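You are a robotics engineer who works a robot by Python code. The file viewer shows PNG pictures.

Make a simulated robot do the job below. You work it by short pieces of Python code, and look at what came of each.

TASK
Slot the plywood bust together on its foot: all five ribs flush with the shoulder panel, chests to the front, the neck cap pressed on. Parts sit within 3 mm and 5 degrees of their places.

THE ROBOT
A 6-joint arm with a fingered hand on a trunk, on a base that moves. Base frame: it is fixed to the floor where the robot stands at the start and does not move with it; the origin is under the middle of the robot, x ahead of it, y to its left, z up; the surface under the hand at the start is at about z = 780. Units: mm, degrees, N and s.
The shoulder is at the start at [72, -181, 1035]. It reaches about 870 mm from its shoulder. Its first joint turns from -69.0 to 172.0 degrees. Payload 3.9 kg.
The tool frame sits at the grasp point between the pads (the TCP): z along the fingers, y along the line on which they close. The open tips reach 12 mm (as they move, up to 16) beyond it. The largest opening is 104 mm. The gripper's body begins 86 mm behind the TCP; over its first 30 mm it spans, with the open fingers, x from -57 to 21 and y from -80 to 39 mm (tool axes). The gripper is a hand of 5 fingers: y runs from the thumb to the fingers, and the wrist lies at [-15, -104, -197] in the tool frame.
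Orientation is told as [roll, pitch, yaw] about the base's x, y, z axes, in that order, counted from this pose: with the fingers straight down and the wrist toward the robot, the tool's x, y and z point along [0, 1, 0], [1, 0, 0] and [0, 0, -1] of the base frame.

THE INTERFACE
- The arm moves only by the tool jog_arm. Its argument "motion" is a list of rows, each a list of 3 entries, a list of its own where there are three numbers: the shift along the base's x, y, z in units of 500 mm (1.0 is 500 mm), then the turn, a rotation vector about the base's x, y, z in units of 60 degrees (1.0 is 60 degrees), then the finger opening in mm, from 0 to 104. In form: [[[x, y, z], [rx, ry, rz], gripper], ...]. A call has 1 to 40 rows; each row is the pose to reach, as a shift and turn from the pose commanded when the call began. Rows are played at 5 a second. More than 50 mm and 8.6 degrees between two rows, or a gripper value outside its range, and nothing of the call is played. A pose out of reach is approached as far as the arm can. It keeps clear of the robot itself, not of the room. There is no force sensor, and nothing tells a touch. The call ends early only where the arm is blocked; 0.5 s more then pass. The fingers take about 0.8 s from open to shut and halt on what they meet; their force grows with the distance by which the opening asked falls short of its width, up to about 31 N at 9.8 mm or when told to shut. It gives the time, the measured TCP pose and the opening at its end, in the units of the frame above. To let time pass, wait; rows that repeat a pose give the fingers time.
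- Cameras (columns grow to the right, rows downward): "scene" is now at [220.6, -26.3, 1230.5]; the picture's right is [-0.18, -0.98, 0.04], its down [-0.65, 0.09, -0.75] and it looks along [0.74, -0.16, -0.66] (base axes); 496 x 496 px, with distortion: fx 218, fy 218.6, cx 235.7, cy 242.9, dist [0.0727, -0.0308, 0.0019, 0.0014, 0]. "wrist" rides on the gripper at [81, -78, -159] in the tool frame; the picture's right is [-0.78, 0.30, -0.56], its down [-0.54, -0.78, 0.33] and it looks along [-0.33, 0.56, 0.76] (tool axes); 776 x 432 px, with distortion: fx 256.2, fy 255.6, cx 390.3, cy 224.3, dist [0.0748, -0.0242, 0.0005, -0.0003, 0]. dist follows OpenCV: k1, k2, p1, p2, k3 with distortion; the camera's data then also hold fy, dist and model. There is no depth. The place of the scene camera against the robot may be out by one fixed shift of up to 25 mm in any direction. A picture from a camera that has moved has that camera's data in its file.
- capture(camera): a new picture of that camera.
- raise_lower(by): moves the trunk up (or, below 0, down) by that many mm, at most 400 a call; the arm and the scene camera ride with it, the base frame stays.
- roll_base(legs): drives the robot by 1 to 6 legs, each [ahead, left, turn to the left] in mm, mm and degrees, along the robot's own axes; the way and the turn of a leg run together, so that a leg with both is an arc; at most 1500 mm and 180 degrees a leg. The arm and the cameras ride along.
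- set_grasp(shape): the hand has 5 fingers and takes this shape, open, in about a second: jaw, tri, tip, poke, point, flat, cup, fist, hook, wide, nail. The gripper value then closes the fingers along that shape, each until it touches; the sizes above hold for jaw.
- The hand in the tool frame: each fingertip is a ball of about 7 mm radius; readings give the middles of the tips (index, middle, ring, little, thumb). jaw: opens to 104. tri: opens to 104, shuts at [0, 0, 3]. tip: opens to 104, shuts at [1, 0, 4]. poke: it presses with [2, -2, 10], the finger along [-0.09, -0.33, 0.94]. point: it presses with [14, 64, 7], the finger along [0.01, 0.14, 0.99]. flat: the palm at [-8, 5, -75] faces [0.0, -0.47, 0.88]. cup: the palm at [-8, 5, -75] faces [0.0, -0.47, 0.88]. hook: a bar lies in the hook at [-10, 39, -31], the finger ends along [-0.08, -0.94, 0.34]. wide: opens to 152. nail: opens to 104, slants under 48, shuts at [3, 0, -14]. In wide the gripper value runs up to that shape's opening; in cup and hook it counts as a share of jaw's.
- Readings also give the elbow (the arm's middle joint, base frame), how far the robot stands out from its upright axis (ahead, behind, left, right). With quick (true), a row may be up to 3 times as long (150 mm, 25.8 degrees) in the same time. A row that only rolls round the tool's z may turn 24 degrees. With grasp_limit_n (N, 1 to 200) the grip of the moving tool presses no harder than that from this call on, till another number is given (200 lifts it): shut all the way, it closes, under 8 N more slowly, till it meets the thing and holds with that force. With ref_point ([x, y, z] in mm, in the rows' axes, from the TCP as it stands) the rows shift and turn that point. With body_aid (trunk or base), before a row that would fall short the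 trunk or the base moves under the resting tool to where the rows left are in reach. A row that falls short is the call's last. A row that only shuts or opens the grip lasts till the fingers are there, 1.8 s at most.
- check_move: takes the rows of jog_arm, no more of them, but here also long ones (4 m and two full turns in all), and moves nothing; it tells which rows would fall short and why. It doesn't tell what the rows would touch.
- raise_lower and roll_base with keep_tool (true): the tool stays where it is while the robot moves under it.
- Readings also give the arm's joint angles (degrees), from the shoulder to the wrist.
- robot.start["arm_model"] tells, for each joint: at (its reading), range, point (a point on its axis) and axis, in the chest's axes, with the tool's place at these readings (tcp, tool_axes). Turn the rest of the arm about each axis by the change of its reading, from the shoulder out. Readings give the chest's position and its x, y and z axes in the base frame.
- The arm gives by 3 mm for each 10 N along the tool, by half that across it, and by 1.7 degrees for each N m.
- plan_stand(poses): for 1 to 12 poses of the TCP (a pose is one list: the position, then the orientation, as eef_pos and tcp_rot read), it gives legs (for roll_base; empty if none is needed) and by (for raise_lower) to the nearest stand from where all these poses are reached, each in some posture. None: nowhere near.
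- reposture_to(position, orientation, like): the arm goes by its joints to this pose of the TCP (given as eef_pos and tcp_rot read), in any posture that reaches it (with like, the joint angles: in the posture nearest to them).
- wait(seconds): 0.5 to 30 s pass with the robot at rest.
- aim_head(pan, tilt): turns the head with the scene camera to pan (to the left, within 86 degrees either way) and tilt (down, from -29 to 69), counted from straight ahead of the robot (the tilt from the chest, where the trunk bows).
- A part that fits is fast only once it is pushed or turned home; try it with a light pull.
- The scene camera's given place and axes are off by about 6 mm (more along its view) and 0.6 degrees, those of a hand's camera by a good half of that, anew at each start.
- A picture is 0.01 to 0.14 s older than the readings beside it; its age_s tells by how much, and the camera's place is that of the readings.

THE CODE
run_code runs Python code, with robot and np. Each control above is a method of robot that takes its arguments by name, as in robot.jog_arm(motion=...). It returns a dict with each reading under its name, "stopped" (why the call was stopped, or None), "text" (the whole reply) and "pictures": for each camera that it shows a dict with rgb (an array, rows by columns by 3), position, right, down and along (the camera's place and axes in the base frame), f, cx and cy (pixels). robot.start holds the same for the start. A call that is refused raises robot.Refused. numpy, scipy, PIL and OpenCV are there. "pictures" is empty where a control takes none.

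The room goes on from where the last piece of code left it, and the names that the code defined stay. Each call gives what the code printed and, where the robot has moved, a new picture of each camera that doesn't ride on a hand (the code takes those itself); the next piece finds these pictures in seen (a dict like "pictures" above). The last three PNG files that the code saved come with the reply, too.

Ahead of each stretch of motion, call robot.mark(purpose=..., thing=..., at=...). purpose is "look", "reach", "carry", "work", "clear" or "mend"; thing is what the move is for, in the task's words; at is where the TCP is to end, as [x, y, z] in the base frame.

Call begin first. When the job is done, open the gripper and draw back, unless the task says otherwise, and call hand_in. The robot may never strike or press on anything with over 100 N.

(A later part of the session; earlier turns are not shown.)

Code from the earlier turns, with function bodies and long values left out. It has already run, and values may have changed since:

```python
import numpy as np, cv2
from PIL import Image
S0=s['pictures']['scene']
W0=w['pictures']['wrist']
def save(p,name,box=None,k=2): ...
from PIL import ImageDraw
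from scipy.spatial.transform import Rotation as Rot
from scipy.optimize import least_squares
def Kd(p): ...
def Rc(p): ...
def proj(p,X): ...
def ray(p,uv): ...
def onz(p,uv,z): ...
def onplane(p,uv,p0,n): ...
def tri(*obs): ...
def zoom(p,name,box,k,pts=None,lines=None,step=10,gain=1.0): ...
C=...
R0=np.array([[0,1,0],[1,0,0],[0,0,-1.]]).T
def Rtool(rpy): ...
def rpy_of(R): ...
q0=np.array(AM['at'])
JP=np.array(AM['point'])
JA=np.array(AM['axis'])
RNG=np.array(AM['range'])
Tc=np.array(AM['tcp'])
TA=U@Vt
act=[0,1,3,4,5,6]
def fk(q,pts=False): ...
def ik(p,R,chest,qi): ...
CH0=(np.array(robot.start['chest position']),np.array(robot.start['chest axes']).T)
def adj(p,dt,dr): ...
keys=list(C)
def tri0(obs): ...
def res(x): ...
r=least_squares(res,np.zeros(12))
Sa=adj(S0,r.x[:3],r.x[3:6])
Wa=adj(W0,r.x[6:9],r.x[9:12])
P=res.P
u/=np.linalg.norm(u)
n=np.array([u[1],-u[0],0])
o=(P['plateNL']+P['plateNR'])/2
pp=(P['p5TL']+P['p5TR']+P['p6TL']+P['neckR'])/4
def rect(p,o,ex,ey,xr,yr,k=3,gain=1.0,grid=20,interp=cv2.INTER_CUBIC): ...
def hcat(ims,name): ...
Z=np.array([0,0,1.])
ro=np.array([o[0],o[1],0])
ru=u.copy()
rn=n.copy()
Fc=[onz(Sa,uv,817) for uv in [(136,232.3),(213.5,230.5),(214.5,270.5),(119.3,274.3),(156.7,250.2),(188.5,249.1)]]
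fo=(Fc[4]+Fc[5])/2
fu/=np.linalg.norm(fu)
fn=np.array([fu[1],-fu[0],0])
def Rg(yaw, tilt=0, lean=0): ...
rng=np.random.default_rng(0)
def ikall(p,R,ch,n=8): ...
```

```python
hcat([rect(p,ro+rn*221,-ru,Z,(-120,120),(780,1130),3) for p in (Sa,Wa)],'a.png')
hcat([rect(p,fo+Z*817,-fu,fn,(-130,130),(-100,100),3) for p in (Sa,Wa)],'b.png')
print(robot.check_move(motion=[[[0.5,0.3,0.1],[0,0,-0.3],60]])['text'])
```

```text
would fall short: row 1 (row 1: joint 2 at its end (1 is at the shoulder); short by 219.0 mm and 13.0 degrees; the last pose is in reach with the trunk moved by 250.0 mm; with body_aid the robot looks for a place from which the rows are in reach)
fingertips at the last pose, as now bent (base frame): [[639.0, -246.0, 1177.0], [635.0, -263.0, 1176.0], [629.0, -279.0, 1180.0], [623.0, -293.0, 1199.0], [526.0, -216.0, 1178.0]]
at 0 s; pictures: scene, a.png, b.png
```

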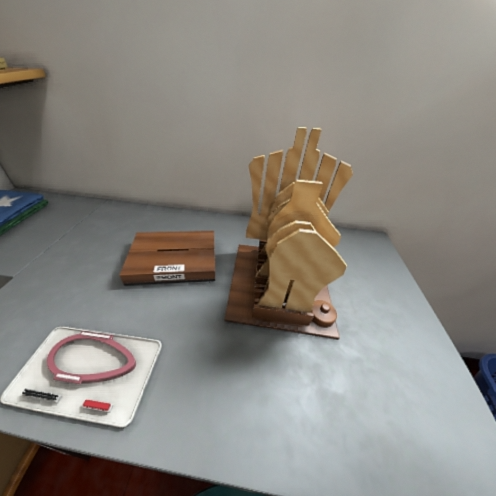

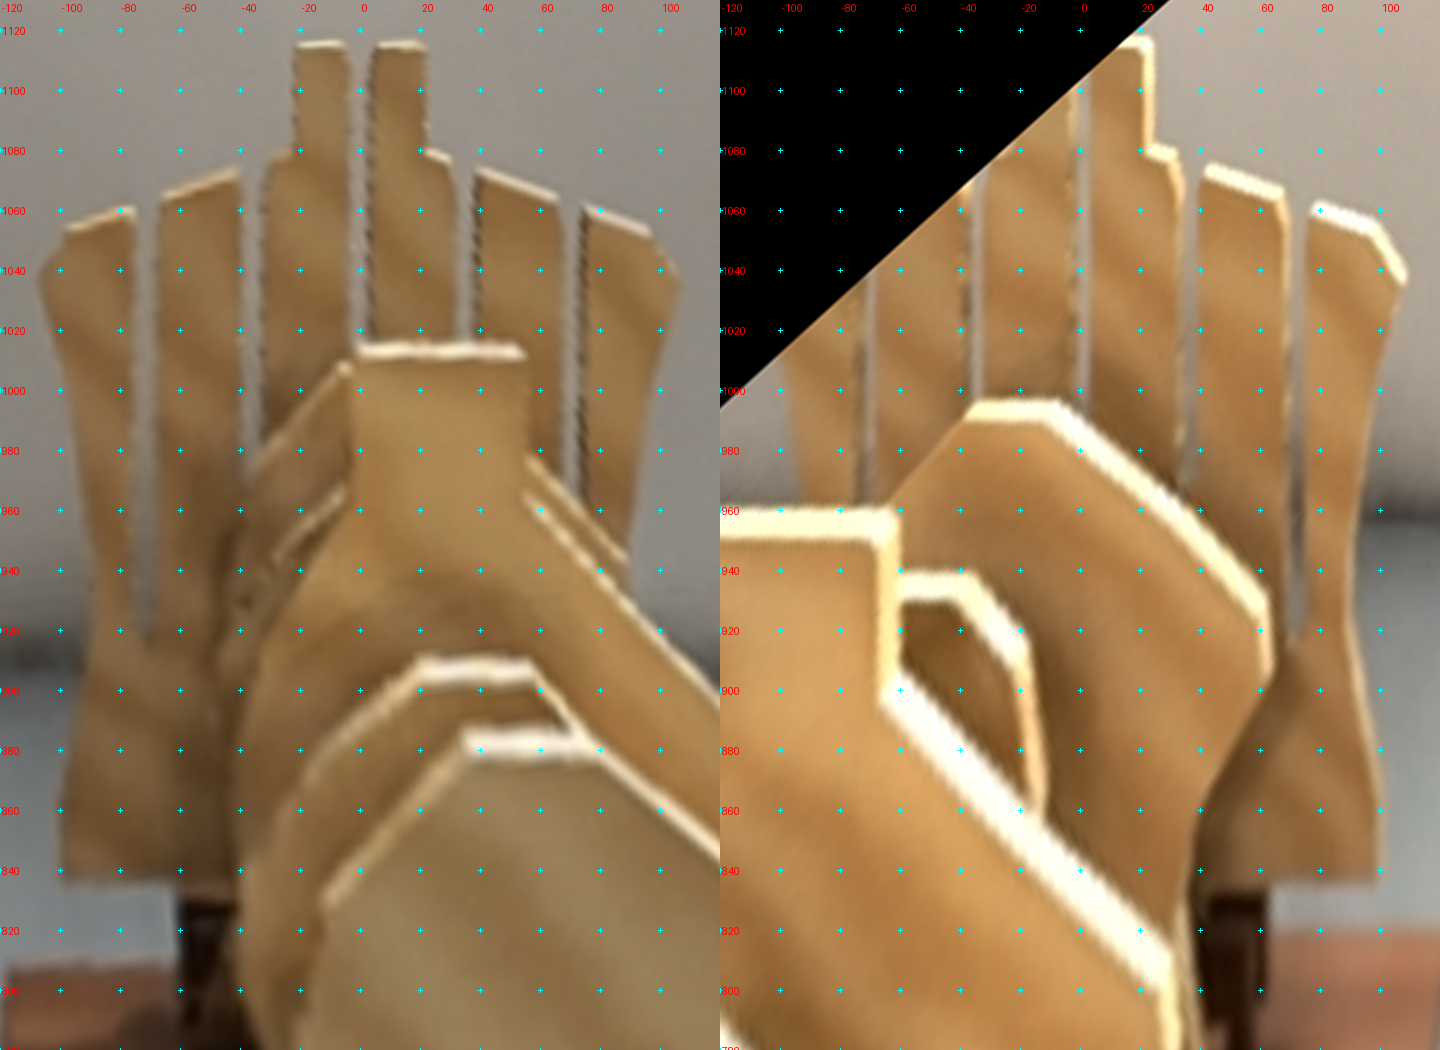

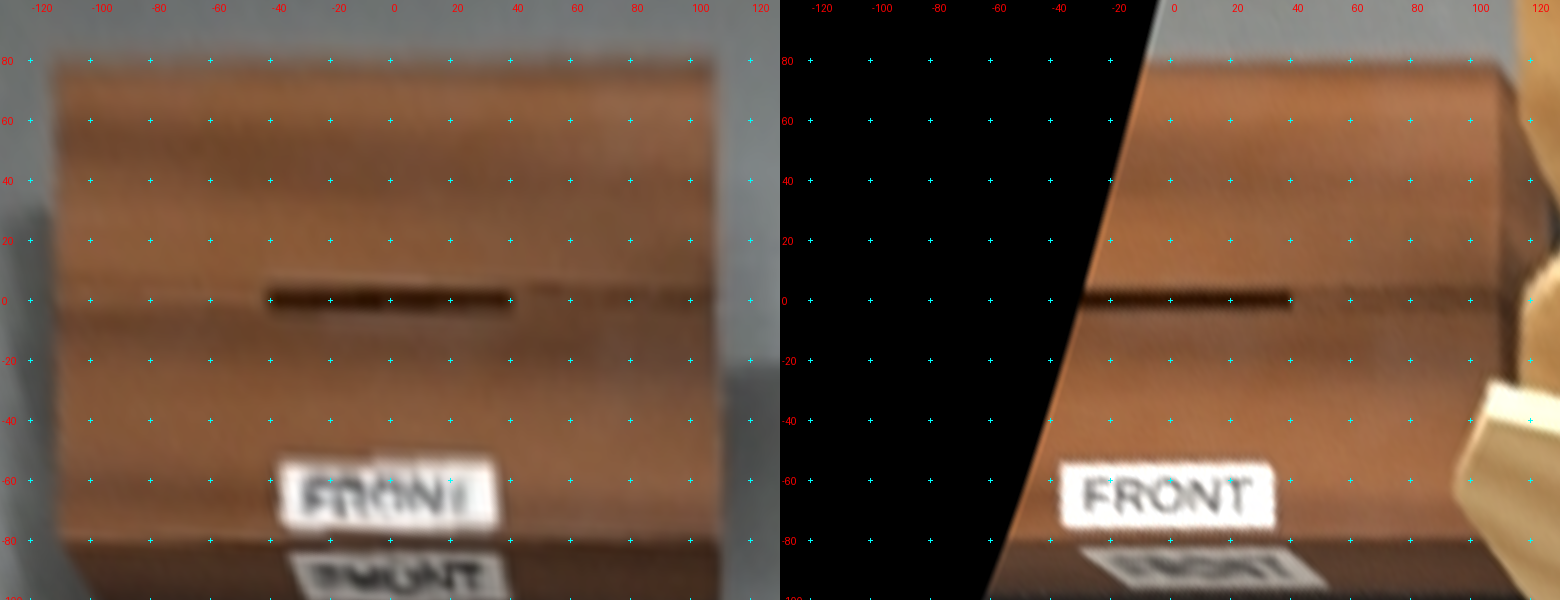

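```python
JAn=np.array([a/np.linalg.norm(a) if np.linalg.norm(a)>0 else a for a in JA])
def rotv(a,th):
    K=np.array([[0,-a[2],a[1]],[a[2],0,-a[0]],[-a[1],a[0],0]])
    return np.eye(3)+np.sin(th)[:,None,None]*K+(1-np.cos(th))[:,None,None]*(K@K)
def fkv(Q):
    N=len(Q); R=np.tile(np.eye(3),(N,1,1)); t=np.zeros((N,3)); Ps=[];As=[]
    for j,i in enumerate(act):
        Ps.append(R@JP[i]+t); As.append(R@JAn[i])
        Ri=rotv(JAn[i],np.radians(Q[:,j]-q0[i]))
        t=t+np.einsum('nij,nj->ni',R,JP[i]-Ri@JP[i]); R=R@Ri
    return R@Tc+t,R@TA,np.stack(Ps,1),np.stack(As,1)
LO=RNG[act,0].copy(); HI=RNG[act,1].copy()
def ikv(Pl,Rl,Q,it=40,lim=True):
    Q=Q.copy().astype(float)
    for k in range(it):
        p,R,Ps,As=fkv(Q)
        e=np.c_[Pl-p,200*Rot.from_matrix(Rl@R.transpose(0,2,1)).as_rotvec()]
        J=np.concatenate([np.cross(As,p[:,None]-Ps),200*As],2).transpose(0,2,1)
        lam=20 if k<it-8 else 3
        dq=np.linalg.solve(J.transpose(0,2,1)@J+lam**2*np.eye(6),(J.transpose(0,2,1)@e[...,None]))[...,0]
        m=np.abs(dq).max(1,keepdims=True); dq*=np.minimum(1,.4/np.maximum(m,1e-9))
        Q+=np.degrees(dq)
        if lim: Q=np.clip(Q,LO,HI)
    p,R,Ps,As=fkv(Q)
    e=np.c_[Pl-p,200*Rot.from_matrix(Rl@R.transpose(0,2,1)).as_rotvec()]
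    return Q,np.linalg.norm(e,axis=1)
def Rz(a): return Rot.from_euler('z',a,degrees=True).as_matrix()
def chest_guess(bx,by,hd,h):
    pitch=13.7*(1-h/303.*0.8)
    return np.array([bx,by,0])+Rz(hd)@np.array([33.3,-6,1044+h]), Rz(hd)@Rot.from_euler('y',pitch,degrees=True).as_matrix()
def margin(Q): return np.minimum(Q-LO,HI-Q).min(1)
def solve(poses,ch,seed):
    Pl=np.array([ch[1].T@(p-ch[0]) for p,R in poses]); Rl=np.array([ch[1].T@R for p,R in poses])
    return ikv(Pl,Rl,np.tile(seed,(len(poses),1)))
seedA=np.array([40,40,90,110,-70,30.]); seedB=np.array([40,40,90,-70,70,-150.]); seedC=np.array([40,30,80,0,-40,60.]);seedD=np.array([40,30,80,0,40,-60.])
def show(named,ch,seeds=(seedA,seedB,seedC,seedD)):
    out=[solve([(p,R) for _,p,R in named],ch,s) for s in seeds]
    for i,(nm,p,R) in enumerate(named):
        L=[]
        for Q,e in out:
            if e[i]<1 and not any(np.abs(Q[i]-l).max()<3 for l in L): L.append(Q[i])
        print('%-14s'%nm,' | '.join(' '.join('%4d'%v for v in l) for l in L))
named=[]
for t in (0,20,40):
    named+=[('panel t%d'%t,ro+rn*223+Z*1068,Rg(-18.7,t)),('panelUp',ro+rn*223+Z*1130,Rg(-18.7,t)),('panelF',fo+Z*1050,Rg(-5.7,t))]
for t in (20,45,65):
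    named+=[('r1 t%d'%t,ro+rn*23-ru*30+Z*990,Rg(-18.7,t)),('r5',ro+rn*183-ru*30+Z*990,Rg(-18.7,t)),('mid hi',fo-fn*30+Z*1265,Rg(-95.7,t)),('mid lo',fo-fn*30+Z*1020,Rg(-95.7,t)),('ctr hi',fo-fn*30+Z*1330,Rg(-95.7,t))]
for t in (0,-25,-50):
    named+=[('r2 t%d'%t,ro+rn*63+ru*20+Z*985,Rg(-18.7,t)),('r4',ro+rn*143+ru*20+Z*985,Rg(-18.7,t)),('out hi',fo-fn*20+Z*1250,Rg(84.3,t)),('out lo',fo-fn*20+Z*1015,Rg(84.3,t))]
for st in [(0,0,0,200),(60,170,0,200),(100,280,0,200)]:
    print(st); show(named,chest_guess(*st))
```

```text
(0, 0, 0, 200)
panel t0         55   -4   91  -15 -103   12
panelUp          63   -4   89  -16 -110   11
panelF         
panel t20        49    6  100   10 -102   29 |   50   26   91 -149   94 -151
panelUp          58    6   99   10 -109   29 |   58   25   90 -149  101 -152
panelF         
panel t40        41   19  105   35  -88   45 |   42   34   88 -127   75 -144
panelUp          49   19  106   36  -96   48 |   50   34   88 -128   83 -141
panelF           48   -8   82 -161   78 -152
r1 t20           15   -1  142    3 -110   27 |   14   49  133 -136   86 -121
r5               33   11  110   14  -96   31 |   34   33   99 -143   84 -147
mid hi         
mid lo         
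ctr hi         
r1 t45          -10   45  144   33  -57   74 |   -8   81  127 -127   29  -94 |  -33  138  142  155   43   19
r5               22   29  112   44  -70   49 |   23   42   92 -115   57 -146
mid hi         
mid lo         
ctr hi         
r1 t65          -23   55  136   32  -20   88 |  -23   66  118  -72    6 -158
r5               14   36  109   65  -46   50 |   17   39   85  -89   43 -160
mid hi         
mid lo         
ctr hi         
r2 t0          
r4               36  -15  105  -26  -99    9
out hi          106  -16   25   38 -105  -50
out lo           70  -19   52   25 -101  -58 |   71   -8   38 -147   93  108
r2 t-25        
r4             
out hi           84  -11   61 -152  104  113
out lo           53  -12   73 -157   89  100
r2 t-50        
r4             
out hi           69  -15   88 -162   97   99
out lo           36  -17   92 -162   73   82
(60, 170, 0, 200)
panel t0         45   28  102   18 -105   18 |   46   47   90 -143   95 -165
panelUp          55   27  100   17 -113   15 |   56   46   89 -145  103 -168
panelF         
panel t20        37   46  104   49  -89   37 |   39   56   84 -118   79 -158
panelUp          47   45  103   49  -98   37 |   49   55   82 -120   88 -158 |  -14  130  105  109  -19   52
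panelF           45  -12  105    0 -104   16 |   46   11  100 -156   99 -158
panel t40        25   61  102   74  -63   44 |   30   60   77  -93   63 -161
panelUp          35   61  102   75  -71   46 |   39   61   77  -96   71 -157
panelF           39    0  110   27  -96   34 |   40   19   96 -133   82 -149
r1 t20         
r5               10   64  111   57  -62   46 |   14   69   89 -105   57 -156
mid hi         
mid lo         
ctr hi         
r1 t45         
r5               -6   84  103  104  -24   32
mid hi         
mid lo         
ctr hi         
r1 t65         
r5                0   75   89  138  -33    3
mid hi         
mid lo         
ctr hi         
r2 t0           -18   94  140   32  -64   88 |    8   77  124 -128   76 -125 |    8   39  139   22 -102   42
r4               23   29  121   17 -101   28 |   24   55  109 -138   86 -148
out hi         
out lo         
r2 t-25          21    0  127  -32 -106   -9
r4               30    5  111  -25 -101   -3
out hi         
out lo           42   -5  108   31 -111  -69 |   43   12   92 -132   98  103
r2 t-50          17  -14  115  -63  -85  -20
r4               28   -5  100  -56  -86  -14
out hi           65   13  103 -131  104  107
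out lo           28  -10  121   23  -93  -89 |   29   14  107 -133   77   91
(100, 280, 0, 200)
panel t0         35   55  100   44  -90   23 |   38   65   80 -124   81 -171
panelUp          47   52   98   42 -101   19
panelF           44   -4  111   -8 -112    1 |   44   23  108 -158  108 -168
panel t20        23   72   95   74  -67   31
panelUp          37   68   94   71  -81   30
panelF           39   13  116   26 -107   27 |   40   34  102 -133   92 -155
panel t40        15   80   86  105  -52   22
panelUp          25   80   86  102  -61   27 |   -9  112   79  156  -39   -1
panelF           30   30  117   54  -85   44 |   32   41   95 -111   73 -152
r1 t20         
r5             
mid hi         
mid lo           38  -22   98  -64 -106   78
ctr hi         
r1 t45         
r5             
mid hi         
mid lo           20  -15  132  126   93 -100
ctr hi         
r1 t65         
r5                5   75   64  147  -56  -10
mid hi           47  -23  139  116   96 -116
mid lo            7  -17  134  126   68  -83
ctr hi           61  -20  134  113  104 -121
r2 t0          
r4             
out hi         
out lo         
r2 t-25        
r4               17   38  117    6  -99   15 |   17   66  109 -147   88 -156
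out hi          -10  145   98   11   45   64
out lo           35   23  117   60 -104  -60
r2 t-50           9   17  124  -35  -97  -10
r4               21   17  108  -33  -91  -10
out hi           58   29  127   66 -106  -51
out lo           18   28  130   53  -76  -72
at 0 s; pictures: none, as the robot has not moved
```

```python
import itertools,time
def ribposes(nrack,chest_sign,opt,t,slot_u,zg,zlift,off=30):
    # chest_sign -1: chest right in rack
    yaw=-18.7 if opt=='A' else 161.3
    dy=(-90 if chest_sign<0 else 90)+13
    pk=ro+rn*nrack+ru*chest_sign*off
    pl=fo-fn*off+fu*slot_u
    return [(pk+Z*zg,Rg(yaw,t)),(pk+Z*(zg+60),Rg(yaw,t)),(pl+Z*zlift,Rg(yaw+dy,t)),(pl+Z*(zg+30),Rg(yaw+dy,t))]
cands=[]
for t in (0,15,30,45,60,75,90):
    cands.append((('P','A',t),[(ro+rn*223+Z*1068,Rg(-18.7,t)),(ro+rn*223+Z*1130,Rg(-18.7,t)),(fo+Z*1100,Rg(-5.7,t)),(fo+Z*1050,Rg(-5.7,t))]))
for t in (30,45,60,75,90):
    for opt,sg in (('A',1),('B',-1)):
        cands.append((('R1',opt,t*sg),ribposes(23,-1,opt,t*sg,-36,985,1260)))
        cands.append((('R5',opt,t*sg),ribposes(183,-1,opt,t*sg,36,985,1260)))
        cands.append((('R3',opt,t*sg),ribposes(103,-1,opt,t*sg,0,985,1305)))
for t in (-75,-60,-45,-30,-15,0,15,30,45):
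    cands.append((('R2','A',t),ribposes(63,1,'A',t,72,980,1240,25)))
    cands.append((('R4','A',t),ribposes(143,1,'A',t,-72,980,1240,25)))
allp=[x for c in cands for x in c[1]]
Pw=np.array([p for p,R in allp]); Rw=np.array([R for p,R in allp])
def evalstand(st,seeds=(seedA,seedB,seedC,seedD,np.array([40,0,110,120,80,-100.]),np.array([40,0,110,-120,80,100.]))):
    cp,cR=chest_guess(*st); Pl=(Pw-cp)@cR; Rl=cR.T@Rw; N=len(Pl)
    Q,e=ikv(np.tile(Pl,(len(seeds),1)),np.tile(Rl,(len(seeds),1,1)),np.repeat(np.array(seeds),N,0),it=28)
    m=np.where(e<2,margin(Q),-1-e/10).reshape(len(seeds),N).max(0).reshape(-1,4)
    return m
t0=time.time(); m=evalstand((60,170,0,200)); print(time.time()-t0)
RES={}
for s in (0,100,200,300):
  for d in (-80,0):
    for hd in (0,20,40):
      for h in (100,250):
        b=ru*s+rn*d; RES[(s,d,hd,h)]=evalstand((b[0],b[1],hd,h))
    if time.time()-t0>100: break
def summ(m):
    best={}
    for (k,_),mm in zip(cands,m):
        v=mm.min()
        if k[0] not in best or v>best[k[0]][0]: best[k[0]]=(round(v),k[1],k[2])
    return best
for k,m in sorted(RES.items(),key=lambda kv:-sum(min(v[0],8) for v in summ(kv[1]).values()))[:20]: print(k,summ(m))
print(len(RES),time.time()-t0)
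```

```text
0.21525263786315918
(300, -80, 0, 250) {'P': (34, 'A', 45), 'R1': (16, 'A', 90), 'R5': (4, 'A', 45), 'R3': (17, 'A', 75), 'R2': (32, 'A', -75), 'R4': (36, 'A', -60)}
(0, 0, 20, 250) {'P': (14, 'A', 15), 'R1': (10, 'B', -90), 'R5': (-4, 'B', -30), 'R3': (8, 'B', -45), 'R2': (8, 'A', -30), 'R4': (18, 'A', -75)}
(0, -80, 20, 100) {'P': (25, 'A', 45), 'R1': (14, 'B', -60), 'R5': (-5, 'A', 30), 'R3': (7, 'B', -45), 'R2': (10, 'A', -60), 'R4': (19, 'A', -75)}
(0, -80, 20, 250) {'P': (38, 'A', 60), 'R1': (14, 'B', -45), 'R5': (2, 'A', 30), 'R3': (-3, 'A', 90), 'R2': (13, 'A', -45), 'R4': (24, 'A', -75)}
(300, -80, 0, 100) {'P': (24, 'A', 60), 'R1': (-9, 'B', -30), 'R5': (8, 'A', 75), 'R3': (11, 'A', 75), 'R2': (26, 'A', -75), 'R4': (33, 'A', -75)}
(100, -80, 20, 250) {'P': (18, 'A', 90), 'R1': (11, 'B', -30), 'R5': (4, 'A', 90), 'R3': (-6, 'B', -30), 'R2': (20, 'A', -75), 'R4': (24, 'A', -75)}
(300, 0, 0, 250) {'P': (32, 'A', 60), 'R1': (6, 'B', -30), 'R5': (-4, 'A', 30), 'R3': (1, 'A', 90), 'R2': (25, 'A', -60), 'R4': (29, 'A', -60)}
(200, -80, 0, 250) {'P': (41, 'A', 75), 'R1': (2, 'A', 90), 'R5': (-3, 'A', 30), 'R3': (3, 'A', 45), 'R2': (19, 'A', -45), 'R4': (23, 'A', -60)}
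(200, -80, 20, 250) {'P': (16, 'A', 90), 'R1': (-4, 'B', -45), 'R5': (16, 'A', 75), 'R3': (-7, 'A', 90), 'R2': (15, 'A', -60), 'R4': (26, 'A', -30)}
(200, -80, 0, 100) {'P': (44, 'A', 90), 'R1': (1, 'B', -30), 'R5': (-3, 'A', 30), 'R3': (-3, 'A', 45), 'R2': (17, 'A', -60), 'R4': (21, 'A', -60)}
(0, 0, 20, 100) {'P': (1, 'A', 15), 'R1': (-4, 'B', -30), 'R5': (4, 'B', -45), 'R3': (7, 'B', -60), 'R2': (2, 'A', -45), 'R4': (17, 'A', -75)}
(200, 0, 0, 250) {'P': (34, 'A', 75), 'R1': (8, 'B', -45), 'R5': (-8, 'B', -30), 'R3': (-10, 'A', 30), 'R2': (10, 'A', -75), 'R4': (19, 'A', -45)}
(100, -80, 0, 250) {'P': (29, 'A', 90), 'R1': (-2, 'A', 30), 'R5': (-7, 'A', 30), 'R3': (-3, 'A', 30), 'R2': (13, 'A', -15), 'R4': (13, 'A', -30)}
(100, -80, 20, 100) {'P': (17, 'A', 30), 'R1': (-4, 'B', -30), 'R5': (-11, 'B', -30), 'R3': (-3, 'B', -30), 'R2': (14, 'A', -75), 'R4': (18, 'A', -75)}
(100, -80, 0, 100) {'P': (28, 'A', 90), 'R1': (-3, 'A', 30), 'R5': (-8, 'A', 30), 'R3': (-5, 'A', 30), 'R2': (5, 'A', -45), 'R4': (13, 'A', -45)}
(200, 0, 0, 100) {'P': (32, 'A', 60), 'R1': (2, 'B', -60), 'R5': (-16, 'B', -90), 'R3': (-5, 'B', -30), 'R2': (8, 'A', -60), 'R4': (16, 'A', -60)}
(100, 0, 20, 250) {'P': (-5, 'A', 0), 'R1': (-3, 'B', -90), 'R5': (-6, 'B', -30), 'R3': (1, 'B', -60), 'R2': (14, 'A', -60), 'R4': (14, 'A', -60)}
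(300, 0, 0, 100) {'P': (29, 'A', 60), 'R1': (-6, 'B', -30), 'R5': (-6, 'A', 45), 'R3': (-9, 'B', -30), 'R2': (21, 'A', -75), 'R4': (14, 'A', -60)}
(100, 0, 0, 250) {'P': (25, 'A', 90), 'R1': (2, 'B', -30), 'R5': (-8, 'B', -45), 'R3': (-10, 'B', -60), 'R2': (4, 'A', -15), 'R4': (6, 'A', -45)}
(0, 0, 0, 250) {'P': (14, 'A', 60), 'R1': (2, 'B', -75), 'R5': (-6, 'B', -45), 'R3': (-6, 'B', -75), 'R2': (-5, 'A', 15), 'R4': (4, 'A', 0)}
48 7.000329256057739
at 0 s; pictures: none, as the robot has not moved
```

```python
from scipy.spatial.transform import Slerp
def interp(keys,ns):
    out=[keys[0]]
    for (p0,Ra),(p1,Rb),n_ in zip(keys[:-1],keys[1:],ns):
        rv=Rot.from_matrix(Rb@Ra.T).as_rotvec()
        for s in np.arange(1,n_+1)/n_: out.append((p0+(p1-p0)*s,Rot.from_rotvec(rv*s).as_matrix()@Ra))
    return out
def ribpath(nrack,cs,opt,t,slot_u,zg,off,H):
    yaw=-18.7 if opt=='A' else 161.3
    dy=(-90 if cs<0 else 90)+13
    pk=ro+rn*nrack+ru*cs*off; pl=fo-fn*off+fu*slot_u
    zl=zg+30+H+12
    return interp([(pk+Z*zg,Rg(yaw,t)),(pk+Z*(zg+70),Rg(yaw,t)),(pk+Z*(zl-30),Rg(yaw,t)),(pl+Z*zl,Rg(yaw+dy,t)),(pl+Z*(zg+30),Rg(yaw+dy,t))],[1,3,8,4])
cands=[]
for t in (0,15,30,45,60,75):
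    cands.append((('P','A',t),interp([(ro+rn*223+Z*1068,Rg(-18.7,t)),(ro+rn*223+Z*1130,Rg(-18.7,t)),(fo+Z*1110,Rg(-5.7,t)),(fo+Z*1050,Rg(-5.7,t))],[3,10,3])))
for t in (45,60,75,90):
    for su in (-36,36):
        cands.append((('R1','A',t,su),ribpath(23,-1,'A',t,su,975,42,240)))
        cands.append((('R5','A',t,su),ribpath(183,-1,'A',t,su,975,42,240)))
    cands.append((('R3','A',t),ribpath(103,-1,'A',t,0,1000,35,280)))
for t in (-75,-60,-45,-30,-15):
    for su in (-72,72):
        cands.append((('R2','A',t,su),ribpath(63,1,'A',t,su,975,30,227)))
        cands.append((('R4','A',t,su),ribpath(143,1,'A',t,su,975,30,227)))
PW=np.array([[p for p,R in c[1]] for c in cands]); RW=np.array([[R for p,R in c[1]] for c in cands])
SEEDS=np.array([seedA,seedB,[0,60,110,0,-60,40],[0,60,110,-120,60,-140]],float)
def evalpaths(ch,PW=PW,RW=RW,full=False):
    cp,cR=ch; Pl=(PW-cp)@cR; Rl=cR.T@RW; N,M=PW.shape[:2]; ns=len(SEEDS)
    Q=np.repeat(SEEDS,N,0); mm=np.full(N*ns,99.); Qs=[]
    for j in range(M):
        Qn,e=ikv(np.tile(Pl[:,j],(ns,1)),np.tile(Rl[:,j],(ns,1,1)),Q,it=30 if j==0 else 9,lim=(j==0))
        m=np.where(e<2,margin(Qn),-10-e/10)
        if j>0: m=np.where(np.abs(Qn-Q).max(1)>50,np.minimum(m,-5),m)
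        mm=np.minimum(mm,m); Q=Qn; Qs.append(Q)
    if full: return mm.reshape(ns,N),np.array(Qs).reshape(M,ns,N,6)
    return mm.reshape(ns,N).max(0)
def summ(m):
    best={}
    for (k,_),v in zip(cands,m):
        if k[0] not in best or v>best[k[0]][0]: best[k[0]]=(round(v),)+k[2:]
    return best
t0=time.time(); RES={}
for s in (200,280,360,440):
  for d in (-130,-60,10):
    for hd in (-20,0,20):
      for h in (150,280):
        b=ru*s+rn*d; RES[(s,d,hd,h)]=evalpaths(chest_guess(b[0],b[1],hd,h))
for k,m in sorted(RES.items(),key=lambda kv:-sum(min(v[0],8) for v in summ(kv[1]).values()))[:20]: print(k,summ(m))
print(len(RES),time.time()-t0)
```

```text
(200, -130, 0, 150) {'P': (35, 60), 'R1': (-19, 45, 36), 'R5': (3, 45, -36), 'R3': (-1, 45), 'R2': (14, -75, -72), 'R4': (18, -75, -72)}
(200, -130, 0, 280) {'P': (33, 45), 'R1': (-25, 90, -36), 'R5': (3, 45, -36), 'R3': (-1, 45), 'R2': (17, -60, -72), 'R4': (21, -60, -72)}
(280, -130, 0, 150) {'P': (13, 0), 'R1': (-18, 60, 36), 'R5': (-16, 60, 36), 'R3': (5, 60), 'R2': (25, -75, -72), 'R4': (30, -75, -72)}
(280, -130, 0, 280) {'P': (25, 15), 'R1': (-34, 75, -36), 'R5': (-17, 45, -36), 'R3': (7, 45), 'R2': (22, -75, -72), 'R4': (31, -60, -72)}
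(360, -60, -20, 280) {'P': (12, 15), 'R1': (-11, 45, -36), 'R5': (-17, 45, -36), 'R3': (-17, 45), 'R2': (10, -60, -72), 'R4': (13, -60, -72)}
(360, -60, -20, 150) {'P': (5, 0), 'R1': (-11, 45, -36), 'R5': (-17, 60, -36), 'R3': (-16, 45), 'R2': (8, -60, -72), 'R4': (13, -60, -72)}
(280, -60, 0, 150) {'P': (40, 75), 'R1': (-25, 45, 36), 'R5': (-5, 45, -36), 'R3': (-18, 60), 'R2': (10, -75, -72), 'R4': (15, -75, -72)}
(200, -60, 0, 150) {'P': (43, 75), 'R1': (-24, 45, -36), 'R5': (-6, 45, -36), 'R3': (-16, 45), 'R2': (5, -75, -72), 'R4': (12, -75, -72)}
(440, -60, -20, 280) {'P': (-12, 0), 'R1': (2, 45, -36), 'R5': (-24, 45, 36), 'R3': (-16, 45), 'R2': (25, -60, -72), 'R4': (26, -60, -72)}
(440, 10, -20, 280) {'P': (14, 30), 'R1': (-25, 45, 36), 'R5': (-19, 45, -36), 'R3': (-14, 45), 'R2': (9, -60, -72), 'R4': (17, -60, -72)}
(440, -60, -20, 150) {'P': (-15, 15), 'R1': (1, 60, -36), 'R5': (-23, 45, -36), 'R3': (-18, 60), 'R2': (23, -75, -72), 'R4': (23, -75, -72)}
(280, -130, -20, 280) {'P': (-13, 0), 'R1': (-12, 45, -36), 'R5': (-18, 45, -36), 'R3': (-15, 45), 'R2': (12, -30, -72), 'R4': (13, -30, -72)}
(280, -60, 0, 280) {'P': (43, 60), 'R1': (-32, 75, -36), 'R5': (-15, 45, -36), 'R3': (-19, 45), 'R2': (12, -60, 72), 'R4': (16, -60, 72)}
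(360, -130, -20, 150) {'P': (-16, 0), 'R1': (-3, 45, -36), 'R5': (-23, 45, 36), 'R3': (-17, 60), 'R2': (14, -60, -72), 'R4': (16, -60, -72)}
(360, -130, -20, 280) {'P': (-15, 0), 'R1': (-3, 45, -36), 'R5': (-22, 45, -36), 'R3': (-19, 60), 'R2': (15, -45, -72), 'R4': (15, -45, -72)}
(280, -130, -20, 150) {'P': (-14, 0), 'R1': (-12, 45, -36), 'R5': (-18, 60, -36), 'R3': (-18, 90), 'R2': (7, -45, -72), 'R4': (10, -45, -72)}
(360, -60, 0, 150) {'P': (23, 45), 'R1': (-27, 45, 36), 'R5': (-13, 45, -36), 'R3': (-36, 45), 'R2': (7, -75, 72), 'R4': (11, -75, 72)}
(360, -130, 0, 150) {'P': (-12, 0), 'R1': (-22, 60, -36), 'R5': (-23, 45, -36), 'R3': (-15, 45), 'R2': (23, -75, -72), 'R4': (30, -75, -72)}
(360, -130, 0, 280) {'P': (22, 0), 'R1': (-30, 90, -36), 'R5': (-31, 60, 36), 'R3': (-20, 60), 'R2': (23, -75, -72), 'R4': (32, -60, -72)}
(440, 10, -20, 150) {'P': (-5, 0), 'R1': (-40, 75, -36), 'R5': (-15, 45, -36), 'R3': (-13, 45), 'R2': (9, -75, -72), 'R4': (16, -75, -72)}
72 10.470247268676758
at 0 s; pictures: none, as the robot has not moved
```

```python
def vpath(p,z0,z1,R,n_=4): return [(p+Z*z,R) for z in np.linspace(z0,z1,n_+1)]
cands=[]
for t in (45,60,75,90):
    cands+=[(('k1',t),vpath(ro+rn*23-ru*42,975,1100,Rg(-18.7,t))),(('k5',t),vpath(ro+rn*183-ru*42,975,1130,Rg(-18.7,t))),(('k3',t),vpath(ro+rn*103-ru*30,1010,1140,Rg(-18.7,t)))]
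    cands+=[(('pL',t),vpath(fo-fn*42+fu*36,1255,1005,Rg(-95.7,t))),(('pR',t),vpath(fo-fn*42-fu*36,1255,1005,Rg(-95.7,t))),(('pC',t),vpath(fo-fn*30,1330,1040,Rg(-95.7,t)))]
PW=np.array([[p for p,R in c[1]] for c in cands]); RW=np.array([[R for p,R in c[1]] for c in cands])
SEEDS=np.array([seedA,seedB,[0,60,110,0,-60,40],[0,60,110,-120,60,-140],[30,-10,120,120,80,-100],[30,-10,120,-60,-80,80]],float)
t0=time.time()
for h in (200,):
 for d in (-100,0):
  for s in (200,300,400,500):
    for hd in (-40,-20,0,20):
        b=ru*s+rn*d; m=evalpaths(chest_guess(b[0],b[1],hd,h),PW,RW).reshape(4,6)
        print((s,d,hd,h),'pick',' / '.join(' '.join('%3d'%max(v,-9) for v in r_[:3]) for r_ in m),'  place',' / '.join(' '.join('%3d'%max(v,-9) for v in r_[3:]) for r_ in m))
print(time.time()-t0)
```

```text
(200, -100, -40, 200) pick  14  -9  15 /  22  -9  19 /  27  -9  22 /  29  -9  -9   place  -9  -9  -9 /  -9  -9  -9 /  -9  -9  -9 /  -9  -9  -9
(200, -100, -20, 200) pick  29  29  21 /  40  -9  31 /  45  -9  41 /  44  -9  46   place  -9  -9  -9 /  -9  -9  -9 /  -9  -9  -9 /  -9  -9  -9
(200, -100, 0, 200) pick  -9  35  38 /  -9  43  12 /  -9  32   7 /  -9  -9  -3   place  -9   3   0 /  -9   6   0 /  -9   4  -1 /  -9   4  -9
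(200, -100, 20, 200) pick  -9  -9  -9 /  -9  -9  -9 /  -9  -9  -9 /  -9  -9  -9   place   2  -9   0 /  14  10  10 /  16  24  21 /  16  12  16
(300, -100, -40, 200) pick  17  -9  -9 /  22  -9  -9 /  27  -9  -9 /  -9  -9  -9   place  -9  -9  -9 /  -9  -9  -9 /  -9  -9  -9 /  -9  -9  -9
(300, -100, -20, 200) pick  32  -9  22 /  39  -9  28 /  41  -9  33 /  35  -9  -9   place  -9  -9  -9 /  -9  -9  -9 /  -9  -9  -9 /  -9  -9  -9
(300, -100, 0, 200) pick  -9  28  -9 /  -9  -9  21 /  -9  -9  14 /  -9  -9   5   place   0   8   6 /  10  10   5 /   9  18  18 /   8  17  18
(300, -100, 20, 200) pick  -9  -9  -9 /  -9  -9  -9 /  -9  -9  -9 /  -9  -9  -9   place  -9   1  -9 /   6   0   2 /  20  11  13 /   7  -1   5
(400, -100, -40, 200) pick  -9  -9  -9 /  -9  -9  -9 /  -9  -9  -9 /  -9  -9  -9   place  -9  -9  -9 /  -9  -9  -9 /  -9  -9  -9 /  -9  -9  -9
(400, -100, -20, 200) pick  25  -9  -9 /  25  -9  -9 /  -9  -9  -9 /  -9  -9  -9   place   0   6   3 /  -9  14   7 /  -9  12   7 /  -9  13   7
(400, -100, 0, 200) pick  -9  -9  28 /  -9  -9  -9 /  -9  -9  -9 /  -9  -9  -9   place   5   3   2 /  14  13  12 /  13  27  22 /  12   2  13
(400, -100, 20, 200) pick  -9  -9  -9 /  -9  -9  -9 /  -9  -9  -9 /  -9  -9  -9   place  10  -9  13 /   4  -9  -9 /   5  -9  -9 /  -7  -9  -9
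(500, -100, -40, 200) pick  -9  -9  -9 /  -9  -9  -9 /  -9  -9  -9 /  -9  -9  -9   place  -9   3  -2 /  -9   4  -2 /  -9   4  -9 /  -9   2  -9
(500, -100, -20, 200) pick  -9  -9  -9 /  -9  -9  -9 /  -9  -9  -9 /  -9  -9  -9   place   3  15   9 /   7  15   8 /   5  15   8 /   7   7   8
(500, -100, 0, 200) pick  -9  -9  -9 /  -9  -9  -9 /  -9  -9  -9 /  -9  -9  -9   place   0   0   0 /   9  11   7 /  22  22  19 /   0  -1   5
(500, -100, 20, 200) pick  -9  -9  -9 /  -9  -9  -9 /  -9  -9  -9 /  -9  -9  -9   place  -9  -9  -9 /  -9  -9  -9 /  -9  -9  -9 /  -9  -9  -9
(200, 0, -40, 200) pick   7  17   8 /  20  21  18 /  32  24  27 /  37  -9  29   place  -9  -9  -9 /  -9  -9  -9 /  -9  -9  -9 /  -9  -9  -9
(200, 0, -20, 200) pick  15  22  26 /  22  33  33 /  14  43  37 /   3  45  41   place  -9  -9  -9 /  -9  -9  -9 /  -9  -9  -9 /  -9  -9  -9
(200, 0, 0, 200) pick  -9  -9  -9 /  -9  -9  -9 /  -9  -9  -9 /  -9   6  -9   place  -9  -9  -9 /  -9  -9  -9 /  -9  -9  -9 /  -9  -9  -9
(200, 0, 20, 200) pick  -9  -9  -9 /  -9  -9  -9 /  -9  -9  -9 /  -9  -9  -9   place   0  -9  -9 /   0  10   4 /  -9   8   2 /  -9   2   2
(300, 0, -40, 200) pick  14  24  12 /  24  -9  19 /  31  -9  26 /  31  -9  30   place  -9  -9  -9 /  -9  -9  -9 /  -9  -9  -9 /  -9  -9  -9
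(300, 0, -20, 200) pick  -9  23  32 /   9  29  42 /   2  30  45 /  -2  -9  31   place  -9  -9  -9 /  -9  -9  -9 /  -9  -9  -9 /  -9  -9  -9
(300, 0, 0, 200) pick  -9  -9  -9 /  -9  -9  -9 /  -9   4  -9 /  -9  -9  -9   place  -9  -1  -8 /  -9  -9   3 /  -9  -9   1 /  -9  -9   0
(300, 0, 20, 200) pick  -9  -9  -9 /  -9  -9  -9 /  -9  -9  -9 /  -9  -9  -9   place  -9  -7  -9 /   6  -9  -9 /   9   2   8 /   1  -2   7
(400, 0, -40, 200) pick  14  -9  14 /  18  -9  17 /  20  -9  -9 /  -9  -9  -9   place  -9  -9  -9 /  -9  -9  -9 /  -9  -9  -9 /  -9  -9  -9
(400, 0, -20, 200) pick  23  -9  25 /  24  -9  28 /  18  -9  27 /  10  -9  -9   place  -9  -9  -9 /  -9   7  -4 /  -9   6  -9 /  -9   6  -9
(400, 0, 0, 200) pick  -9  35  -9 /  -9  -9  -9 /  -9  -9  -9 /  -9  -9  -9   place   0  -9  -9 /  -2   3   3 /  -9   7   9 /  -9   3   9
(400, 0, 20, 200) pick  -9  -9  -9 /  -9  -9  -9 /  -9  -9  -9 /  -9  -9  -9   place   4  -9  -9 /  -7  -9  -9 /  -9  -9  -9 /  -9  -9  -9
(500, 0, -40, 200) pick  -9  -9  -9 /  -9  -9  -9 /  -9  -9  -9 /  -9  -9  -9   place  -9   0  -9 /  -9   2  -9 /  -9  -3  -9 /  -9  -9  -9
(500, 0, -20, 200) pick  23  -9  -9 /  -9  -9  -9 /  -9  -9  -9 /  -9  -9  -9   place  -9   3   0 /  -9  11   0 /   3  11   0 /   3  11   0
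(500, 0, 0, 200) pick  -9  -9  18 /  -9  -9  -9 /  -9  -9  -9 /  -9  -9  -9   place  -9   8  -1 /  -9  -9  -5 /   2  -9   2 /  -1  -9   1
(500, 0, 20, 200) pick  -9  -9  -9 /  -9  -9  -9 /  -9  -9  -9 /  -9  -9  -9   place  -9  -9  -9 /  -9  -9  -9 /  -9  -9  -9 /  -9  -9  -9
1.7446885108947754
at 0 s; pictures: none, as the robot has not moved
```

```python
cands=[]
TS=(45,60,75)
for t in TS:
    cands+=[(('k1',t),vpath(ro+rn*23-ru*42,975,1100,Rg(-18.7,t),3)),(('k5',t),vpath(ro+rn*183-ru*42,975,1100,Rg(-18.7,t),3)),(('k3',t),vpath(ro+rn*103-ru*30,1010,1120,Rg(-18.7,t),3))]
    cands+=[(('pL',t),vpath(fo-fn*42+fu*36,1255,1005,Rg(-95.7,t),3)),(('pR',t),vpath(fo-fn*42-fu*36,1255,1005,Rg(-95.7,t),3)),(('pC',t),vpath(fo-fn*30,1330,1040,Rg(-95.7,t),3))]
PW=np.array([[p for p,R in c[1]] for c in cands]); RW=np.array([[R for p,R in c[1]] for c in cands])
SEEDS=np.array([seedA,seedB,[0,60,110,0,-60,40],[30,-10,120,120,80,-100],[30,-10,120,-60,-80,80]],float)
HD=np.arange(-20,31,5); t0=time.time()
def iv(v,th=8):
    ok=HD[v>=th]; return '%3d..%-3d'%(ok.min(),ok.max()) if len(ok) else '   --   '
for h in (130,250):
 for d in (-200,-150,-100):
  for s in (120,180,240,300):
    b=ru*s+rn*d; M=np.array([evalpaths(chest_guess(b[0],b[1],hd,h),PW,RW).reshape(3,6) for hd in HD])
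    print((s,d,h),' | '.join(' '.join(iv(M[:,i,j]) for j in range(6)) for i in (1,2)))
print(time.time()-t0)
```

```text
(120, -200, 130) -20..0    10..25  -20..10   10..30    0..30    5..30  | -20..0      --    -20..10   10..30    5..30    5..30 
(180, -200, 130) -20..0      --    -20..10    5..30   -5..30    0..30  | -20..0      --    -15..10    5..30    0..30    0..30 
(240, -200, 130) -20..0      --    -10..15    0..30  -10..30   -5..30  | -20..0      --     -5..15    0..30  -10..30   -5..30 
(300, -200, 130) -20..0      --       --     -5..30  -15..25  -10..30  | -15..0      --       --     -5..30  -15..25  -10..30 
(120, -150, 130) -20..-5  -15..15  -20..5    15..30    5..30   10..30  | -20..-5   -5..15  -20..5    15..30   10..30   10..30 
(180, -150, 130) -20..-5   -5..15  -20..5    10..30    0..25    5..30  | -20..-5   10..20  -20..5    10..30    0..30    5..30 
(240, -150, 130) -20..-5     --    -20..5     5..25   -5..30    0..25  | -20..-5     --    -20..5     5..30   -5..30    0..30 
(300, -150, 130) -20..-5     --    -15..5    -5..20  -10..25  -10..30  | -20..-5     --    -10..10    0..25  -10..25   -5..25 
(120, -100, 130) -20..-10 -20..10  -20..0    25..30   10..25   20..30  | -20..-10 -20..10  -20..0    20..30   15..30   15..30 
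(180, -100, 130) -20..-10 -20..10  -20..0    20..25    5..20   15..20  | -20..-10 -20..10  -20..-5   15..30    5..30   10..30 
(240, -100, 130) -20..-10 -15..10  -20..-5   15..20    5..30   10..15  | -20..-10  -5..10  -20..-5   10..30    0..25    5..30 
(300, -100, 130) -20..-10    --    -20..0    10..15  -10..10    5..10  | -20..-10    --    -20..0     0..25  -10..20   -5..20 
(120, -200, 250) -20..5      --    -15..15   10..30    0..30    5..30  | -20..5      --    -10..10   10..30    5..30    5..30 
(180, -200, 250) -20..0      --    -10..10    5..30   -5..30    0..30  | -20..5      --      5..10    5..30    0..25    0..30 
(240, -200, 250) -20..5      --     10..15    0..30  -10..30   -5..30  | -10..5      --       --      0..30  -10..25   -5..30 
(300, -200, 250)  -5..5      --       --     -5..30  -15..25  -10..30  |    --       --       --     -5..25  -15..20  -10..25 
(120, -150, 250) -20..0     0..20  -20..5    15..30    5..30   10..30  | -20..0      --    -20..5    15..30   10..30   10..30 
(180, -150, 250) -20..-5     --    -20..5    10..30    0..25    5..30  | -20..0      --    -20..10   10..30    0..30    5..30 
(240, -150, 250) -20..-5     --    -20..5     5..25   -5..25    0..25  | -20..0      --     -5..10    5..30   -5..25    0..30 
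(300, -150, 250) -20..-5     --     -5..10   -5..20  -10..20  -10..30  | -10..-5     --       --      0..25  -10..20   -5..25 
(120, -100, 250) -20..-5  -20..10  -20..0    20..30   10..30   15..30  | -20..-5  -10..15  -20..0    20..30   15..30   15..30 
(180, -100, 250) -20..-10 -10..10  -20..0    15..30    5..25   10..25  | -20..-5   10..10  -20..0    15..30    5..30   10..30 
(240, -100, 250) -20..-10    --    -20..0    10..25    0..20    5..20  | -20..-5     --    -20..0    10..30    0..25    5..30 
(300, -100, 250) -20..-10    --    -20..0     0..20  -10..15   -5..15  | -20..-5     --    -10..5     0..25  -10..20   -5..25 
7.733789920806885
at 0 s; pictures: none, as the robot has not moved
```

```python
cands=[]
for t in (0,15,30):
    cands+=[(('kP',t),vpath(ro+rn*223,1068,1135,Rg(-18.7,t),3)),(('pP',t),vpath(fo,1110,1048,Rg(-5.7,t),3))]
for t in (-45,-60):
    cands+=[(('k2',t),vpath(ro+rn*63+ru*30,975,1100,Rg(-18.7,t),3)),(('k4',t),vpath(ro+rn*143+ru*30,975,1100,Rg(-18.7,t),3))]
    cands+=[(('oL',t),vpath(fo-fn*30+fu*72,1240,1005,Rg(84.3,t),3)),(('oR',t),vpath(fo-fn*30-fu*72,1240,1005,Rg(84.3,t),3))]
cands+=[(('kcap',0),vpath(ro+rn*44-ru*90,810,1000,Rg(20,0),3)),(('pcap',0),vpath(fo,1150,1115,Rg(20,0),3))]
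for t in (45,60):
    cands+=[(('k1',t),vpath(ro+rn*23-ru*42,975,1100,Rg(-18.7,t),3)),(('k5',t),vpath(ro+rn*183-ru*42,975,1100,Rg(-18.7,t),3)),(('k3',t),vpath(ro+rn*103-ru*30,1010,1120,Rg(-18.7,t),3))]
    cands+=[(('pL',t),vpath(fo-fn*42+fu*36,1255,1005,Rg(-95.7,t),3)),(('pR',t),vpath(fo-fn*42-fu*36,1255,1005,Rg(-95.7,t),3)),(('pC',t),vpath(fo-fn*30,1330,1040,Rg(-95.7,t),3))]
PW=np.array([[p for p,R in c[1]] for c in cands]); RW=np.array([[R for p,R in c[1]] for c in cands])
HD=np.arange(-20,36,5)
sts=[(s,d,h) for h in (130,200) for d in (-140,-100) for s in (150,200,250)]
out=[]
for s,d,h in sts:
    b=ru*s+rn*d; out.append(np.array([evalpaths(chest_guess(b[0],b[1],hd,h),PW,RW) for hd in HD]))
print(' '*12,' '.join('%-8s'%('%d,%d'%(s,d)) for s,d,h in sts))
for j,c in enumerate(cands): print('%-12s'%str(c[0]).replace("'",''),' '.join(iv(M[:,j],7) for M in out))
```

```text
150,-140 200,-140 250,-140 150,-100 200,-100 250,-100 150,-140 200,-140 250,-140 150,-100 200,-100 250,-100
(kP, 0)       -5..25   -5..25    0..20  -15..20  -15..20  -15..15  -10..25  -10..20   -5..20  -20..20  -20..15  -20..15 
(pP, 0)        0..35   -5..35  -10..30    0..10   -5..35   -5..30    0..35   -5..35  -10..30    0..35    0..30   -5..30 
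(kP, 15)      -5..25    0..20    5..20  -20..20  -15..15  -15..15  -10..20   -5..20   -5..20  -20..20  -20..15  -20..15 
(pP, 15)      -5..35  -10..30  -15..30   -5..35  -10..30  -10..25   -5..35  -10..30  -15..25   -5..35   -5..30  -10..25 
(kP, 30)      -5..20    0..20   10..25  -20..15  -15..15  -10..15  -10..20   -5..20    0..20  -20..15  -20..15  -15..15 
(pP, 30)     -10..35  -15..30  -20..25  -10..30  -10..25  -15..20  -10..30  -15..30  -20..25  -10..30  -10..25  -15..20 
(k2, -45)     -5..25  -10..20  -15..0     0..0    -5..0   -15..-5   -5..25  -10..20  -15..5     0..5    -5..5   -15..0  
(k4, -45)    -10..30  -15..25  -20..20   -5..30  -10..10  -15..20  -10..30  -15..25  -20..20   -5..30  -10..15  -15..20 
(oL, -45)      0..35   -5..30  -10..25     --       --       --      0..35   -5..30  -10..25    5..30    0..25   15..20 
(oR, -45)    -15..20  -20..20  -20..15  -15..20  -20..15  -20..10  -15..20  -20..20  -20..15  -15..20  -20..15  -20..10 
(k2, -60)     -5..15  -10..15  -10..10    0..10   -5..10  -10..5    -5..20  -10..15  -15..20    0..15   -5..10  -10..10 
(k4, -60)    -10..25  -10..30  -15..25   -5..20  -10..20  -15..15  -10..30  -10..30  -15..25   -5..30  -10..20  -15..20 
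(oL, -60)    -10..30  -15..25  -20..20  -10..30  -15..25  -20..20  -10..30  -15..25  -20..20  -10..30  -15..25  -20..20 
(oR, -60)    -20..20  -20..15  -20..10  -20..15  -20..10  -20..10  -20..20  -20..15  -20..10  -20..15  -20..10  -20..10 
(kcap, 0)    -15..0   -20..0   -20..0   -10..-5  -15..-5  -20..-5  -20..0   -20..0   -20..0   -20..-5  -20..-5  -20..-5 
(pcap, 0)     -5..35  -10..35  -10..30   -5..35  -10..30  -15..30   -5..35  -10..35  -15..30   -5..35  -10..30  -10..25 
(k1, 45)     -20..-5  -20..-5  -20..-10 -20..-10 -20..-10 -20..-10 -20..-5  -20..-5  -20..-10 -20..-10 -20..-10 -20..-10
(k5, 45)     -20..15  -10..15    0..15  -20..10  -20..10  -20..10  -15..15   -5..15    5..20  -20..10  -20..10  -15..10 
(k3, 45)     -20..5   -20..0   -20..0   -20..0   -20..0   -20..-5  -20..5   -20..0   -20..0   -20..0   -20..0   -20..-5 
(pL, 45)      15..15   10..10     --       --       --       --     15..20   10..15   10..35     --       --     10..35 
(pR, 45)      10..10    5..35    0..30     --     35..35   30..30    0..15    5..35    0..30     --     35..35    5..30 
(pC, 45)      10..15   10..10    5..5      --       --       --     10..15   10..10    5..35     --       --     35..35 
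(k1, 60)     -20..-5  -20..-5  -20..-10 -20..-10 -20..-10 -20..-10 -20..-5  -20..-5  -20..-5  -20..-10 -20..-10 -20..-10
(k5, 60)     -15..15   -5..15     --    -20..10  -20..10  -10..10   -5..15    5..15     --    -20..10  -15..10    0..10 
(k3, 60)     -20..5   -20..0   -20..5   -20..0   -20..0   -20..-5  -20..5   -20..5   -20..5   -20..0   -20..0   -20..0  
(pL, 60)      10..35    5..30    5..25   15..30   10..25    5..20   10..35    5..30    5..25   15..30   10..25    5..20 
(pR, 60)       5..30    0..35   -5..30   10..25    5..35   -5..30    5..30    0..35   -5..30   10..25    5..35   -5..30 
(pC, 60)       5..30    5..25   -5..35   10..30   15..20   10..15    5..30    5..25    0..35   10..30    5..25    0..35
at 0 s; pictures: none, as the robot has not moved
```

```python
LOG=[]
def brief(r):
    print({k:r[k] for k in ('stopped','time','eef_pos','tcp_rot','finger_gap','joint angles','robot x, y, heading','chest position','head pan, tilt','trunk travel left (down, up)') if k in r})
def snap(tag):
    s=robot.capture(camera='scene'); w=robot.capture(camera='wrist')
    d=dict(tag=tag,S=s['pictures']['scene'],W=w['pictures']['wrist'],r=last)
    LOG.append(d); return d
last=robot.start; LOG.append(dict(tag='start',S=S0,W=W0,r=robot.start))
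robot.mark(purpose='reach',thing='shoulder panel',at=[652,-235,1068])
last=robot.raise_lower(by=200); brief(last); print(last['chest axes'],last['stands out'])
D1=snap('raised')
robot.mark(purpose='look',thing='floor left of the robot',at=last['eef_pos'])
last=robot.aim_head(pan=80,tilt=58); brief(last)
L=robot.capture(camera='scene')['pictures']['scene']
save(D1['S'],'a.png',None,2); save(D1['W'],'b.png',None,1.6); save(L,'c.png',None,2)
```

```text
{'stopped': None, 'time': 3.1, 'eef_pos': [331.9, -385.5, 1327.3], 'tcp_rot': [0.1, 0.1, 0.1], 'finger_gap': 103.5, 'joint angles': [36.5, 123.5, 0.0, 122.8, 118.1, -70.9, 28.5], 'robot x, y, heading': [0.5, 2.1, 0.1], 'chest position': [-21.8, -4.8, 1251.3], 'head pan, tilt': [-10.5, 27.5], 'trunk travel left (down, up)': [-354.0, 103.0]}
[[0.9996, 0.0001, -0.0289], [0.0, 1.0, 0.0038], [0.0289, -0.0038, 0.9996]] [407.0, 284.0, 284.0, 542.0]
{'stopped': None, 'time': 5.1, 'eef_pos': [331.9, -386.0, 1327.7], 'tcp_rot': [0.1, 0.1, 0.0], 'finger_gap': 103.5, 'joint angles': [36.5, 123.6, 0.0, 122.7, 118.2, -70.8, 28.4], 'robot x, y, heading': [0.5, 2.1, 0.1], 'chest position': [-22.1, -4.5, 1251.3], 'head pan, tilt': [80.0, 57.9], 'trunk travel left (down, up)': [-354.0, 103.0]}
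at 5 s; pictures: scene, a.png, b.png, c.png
```

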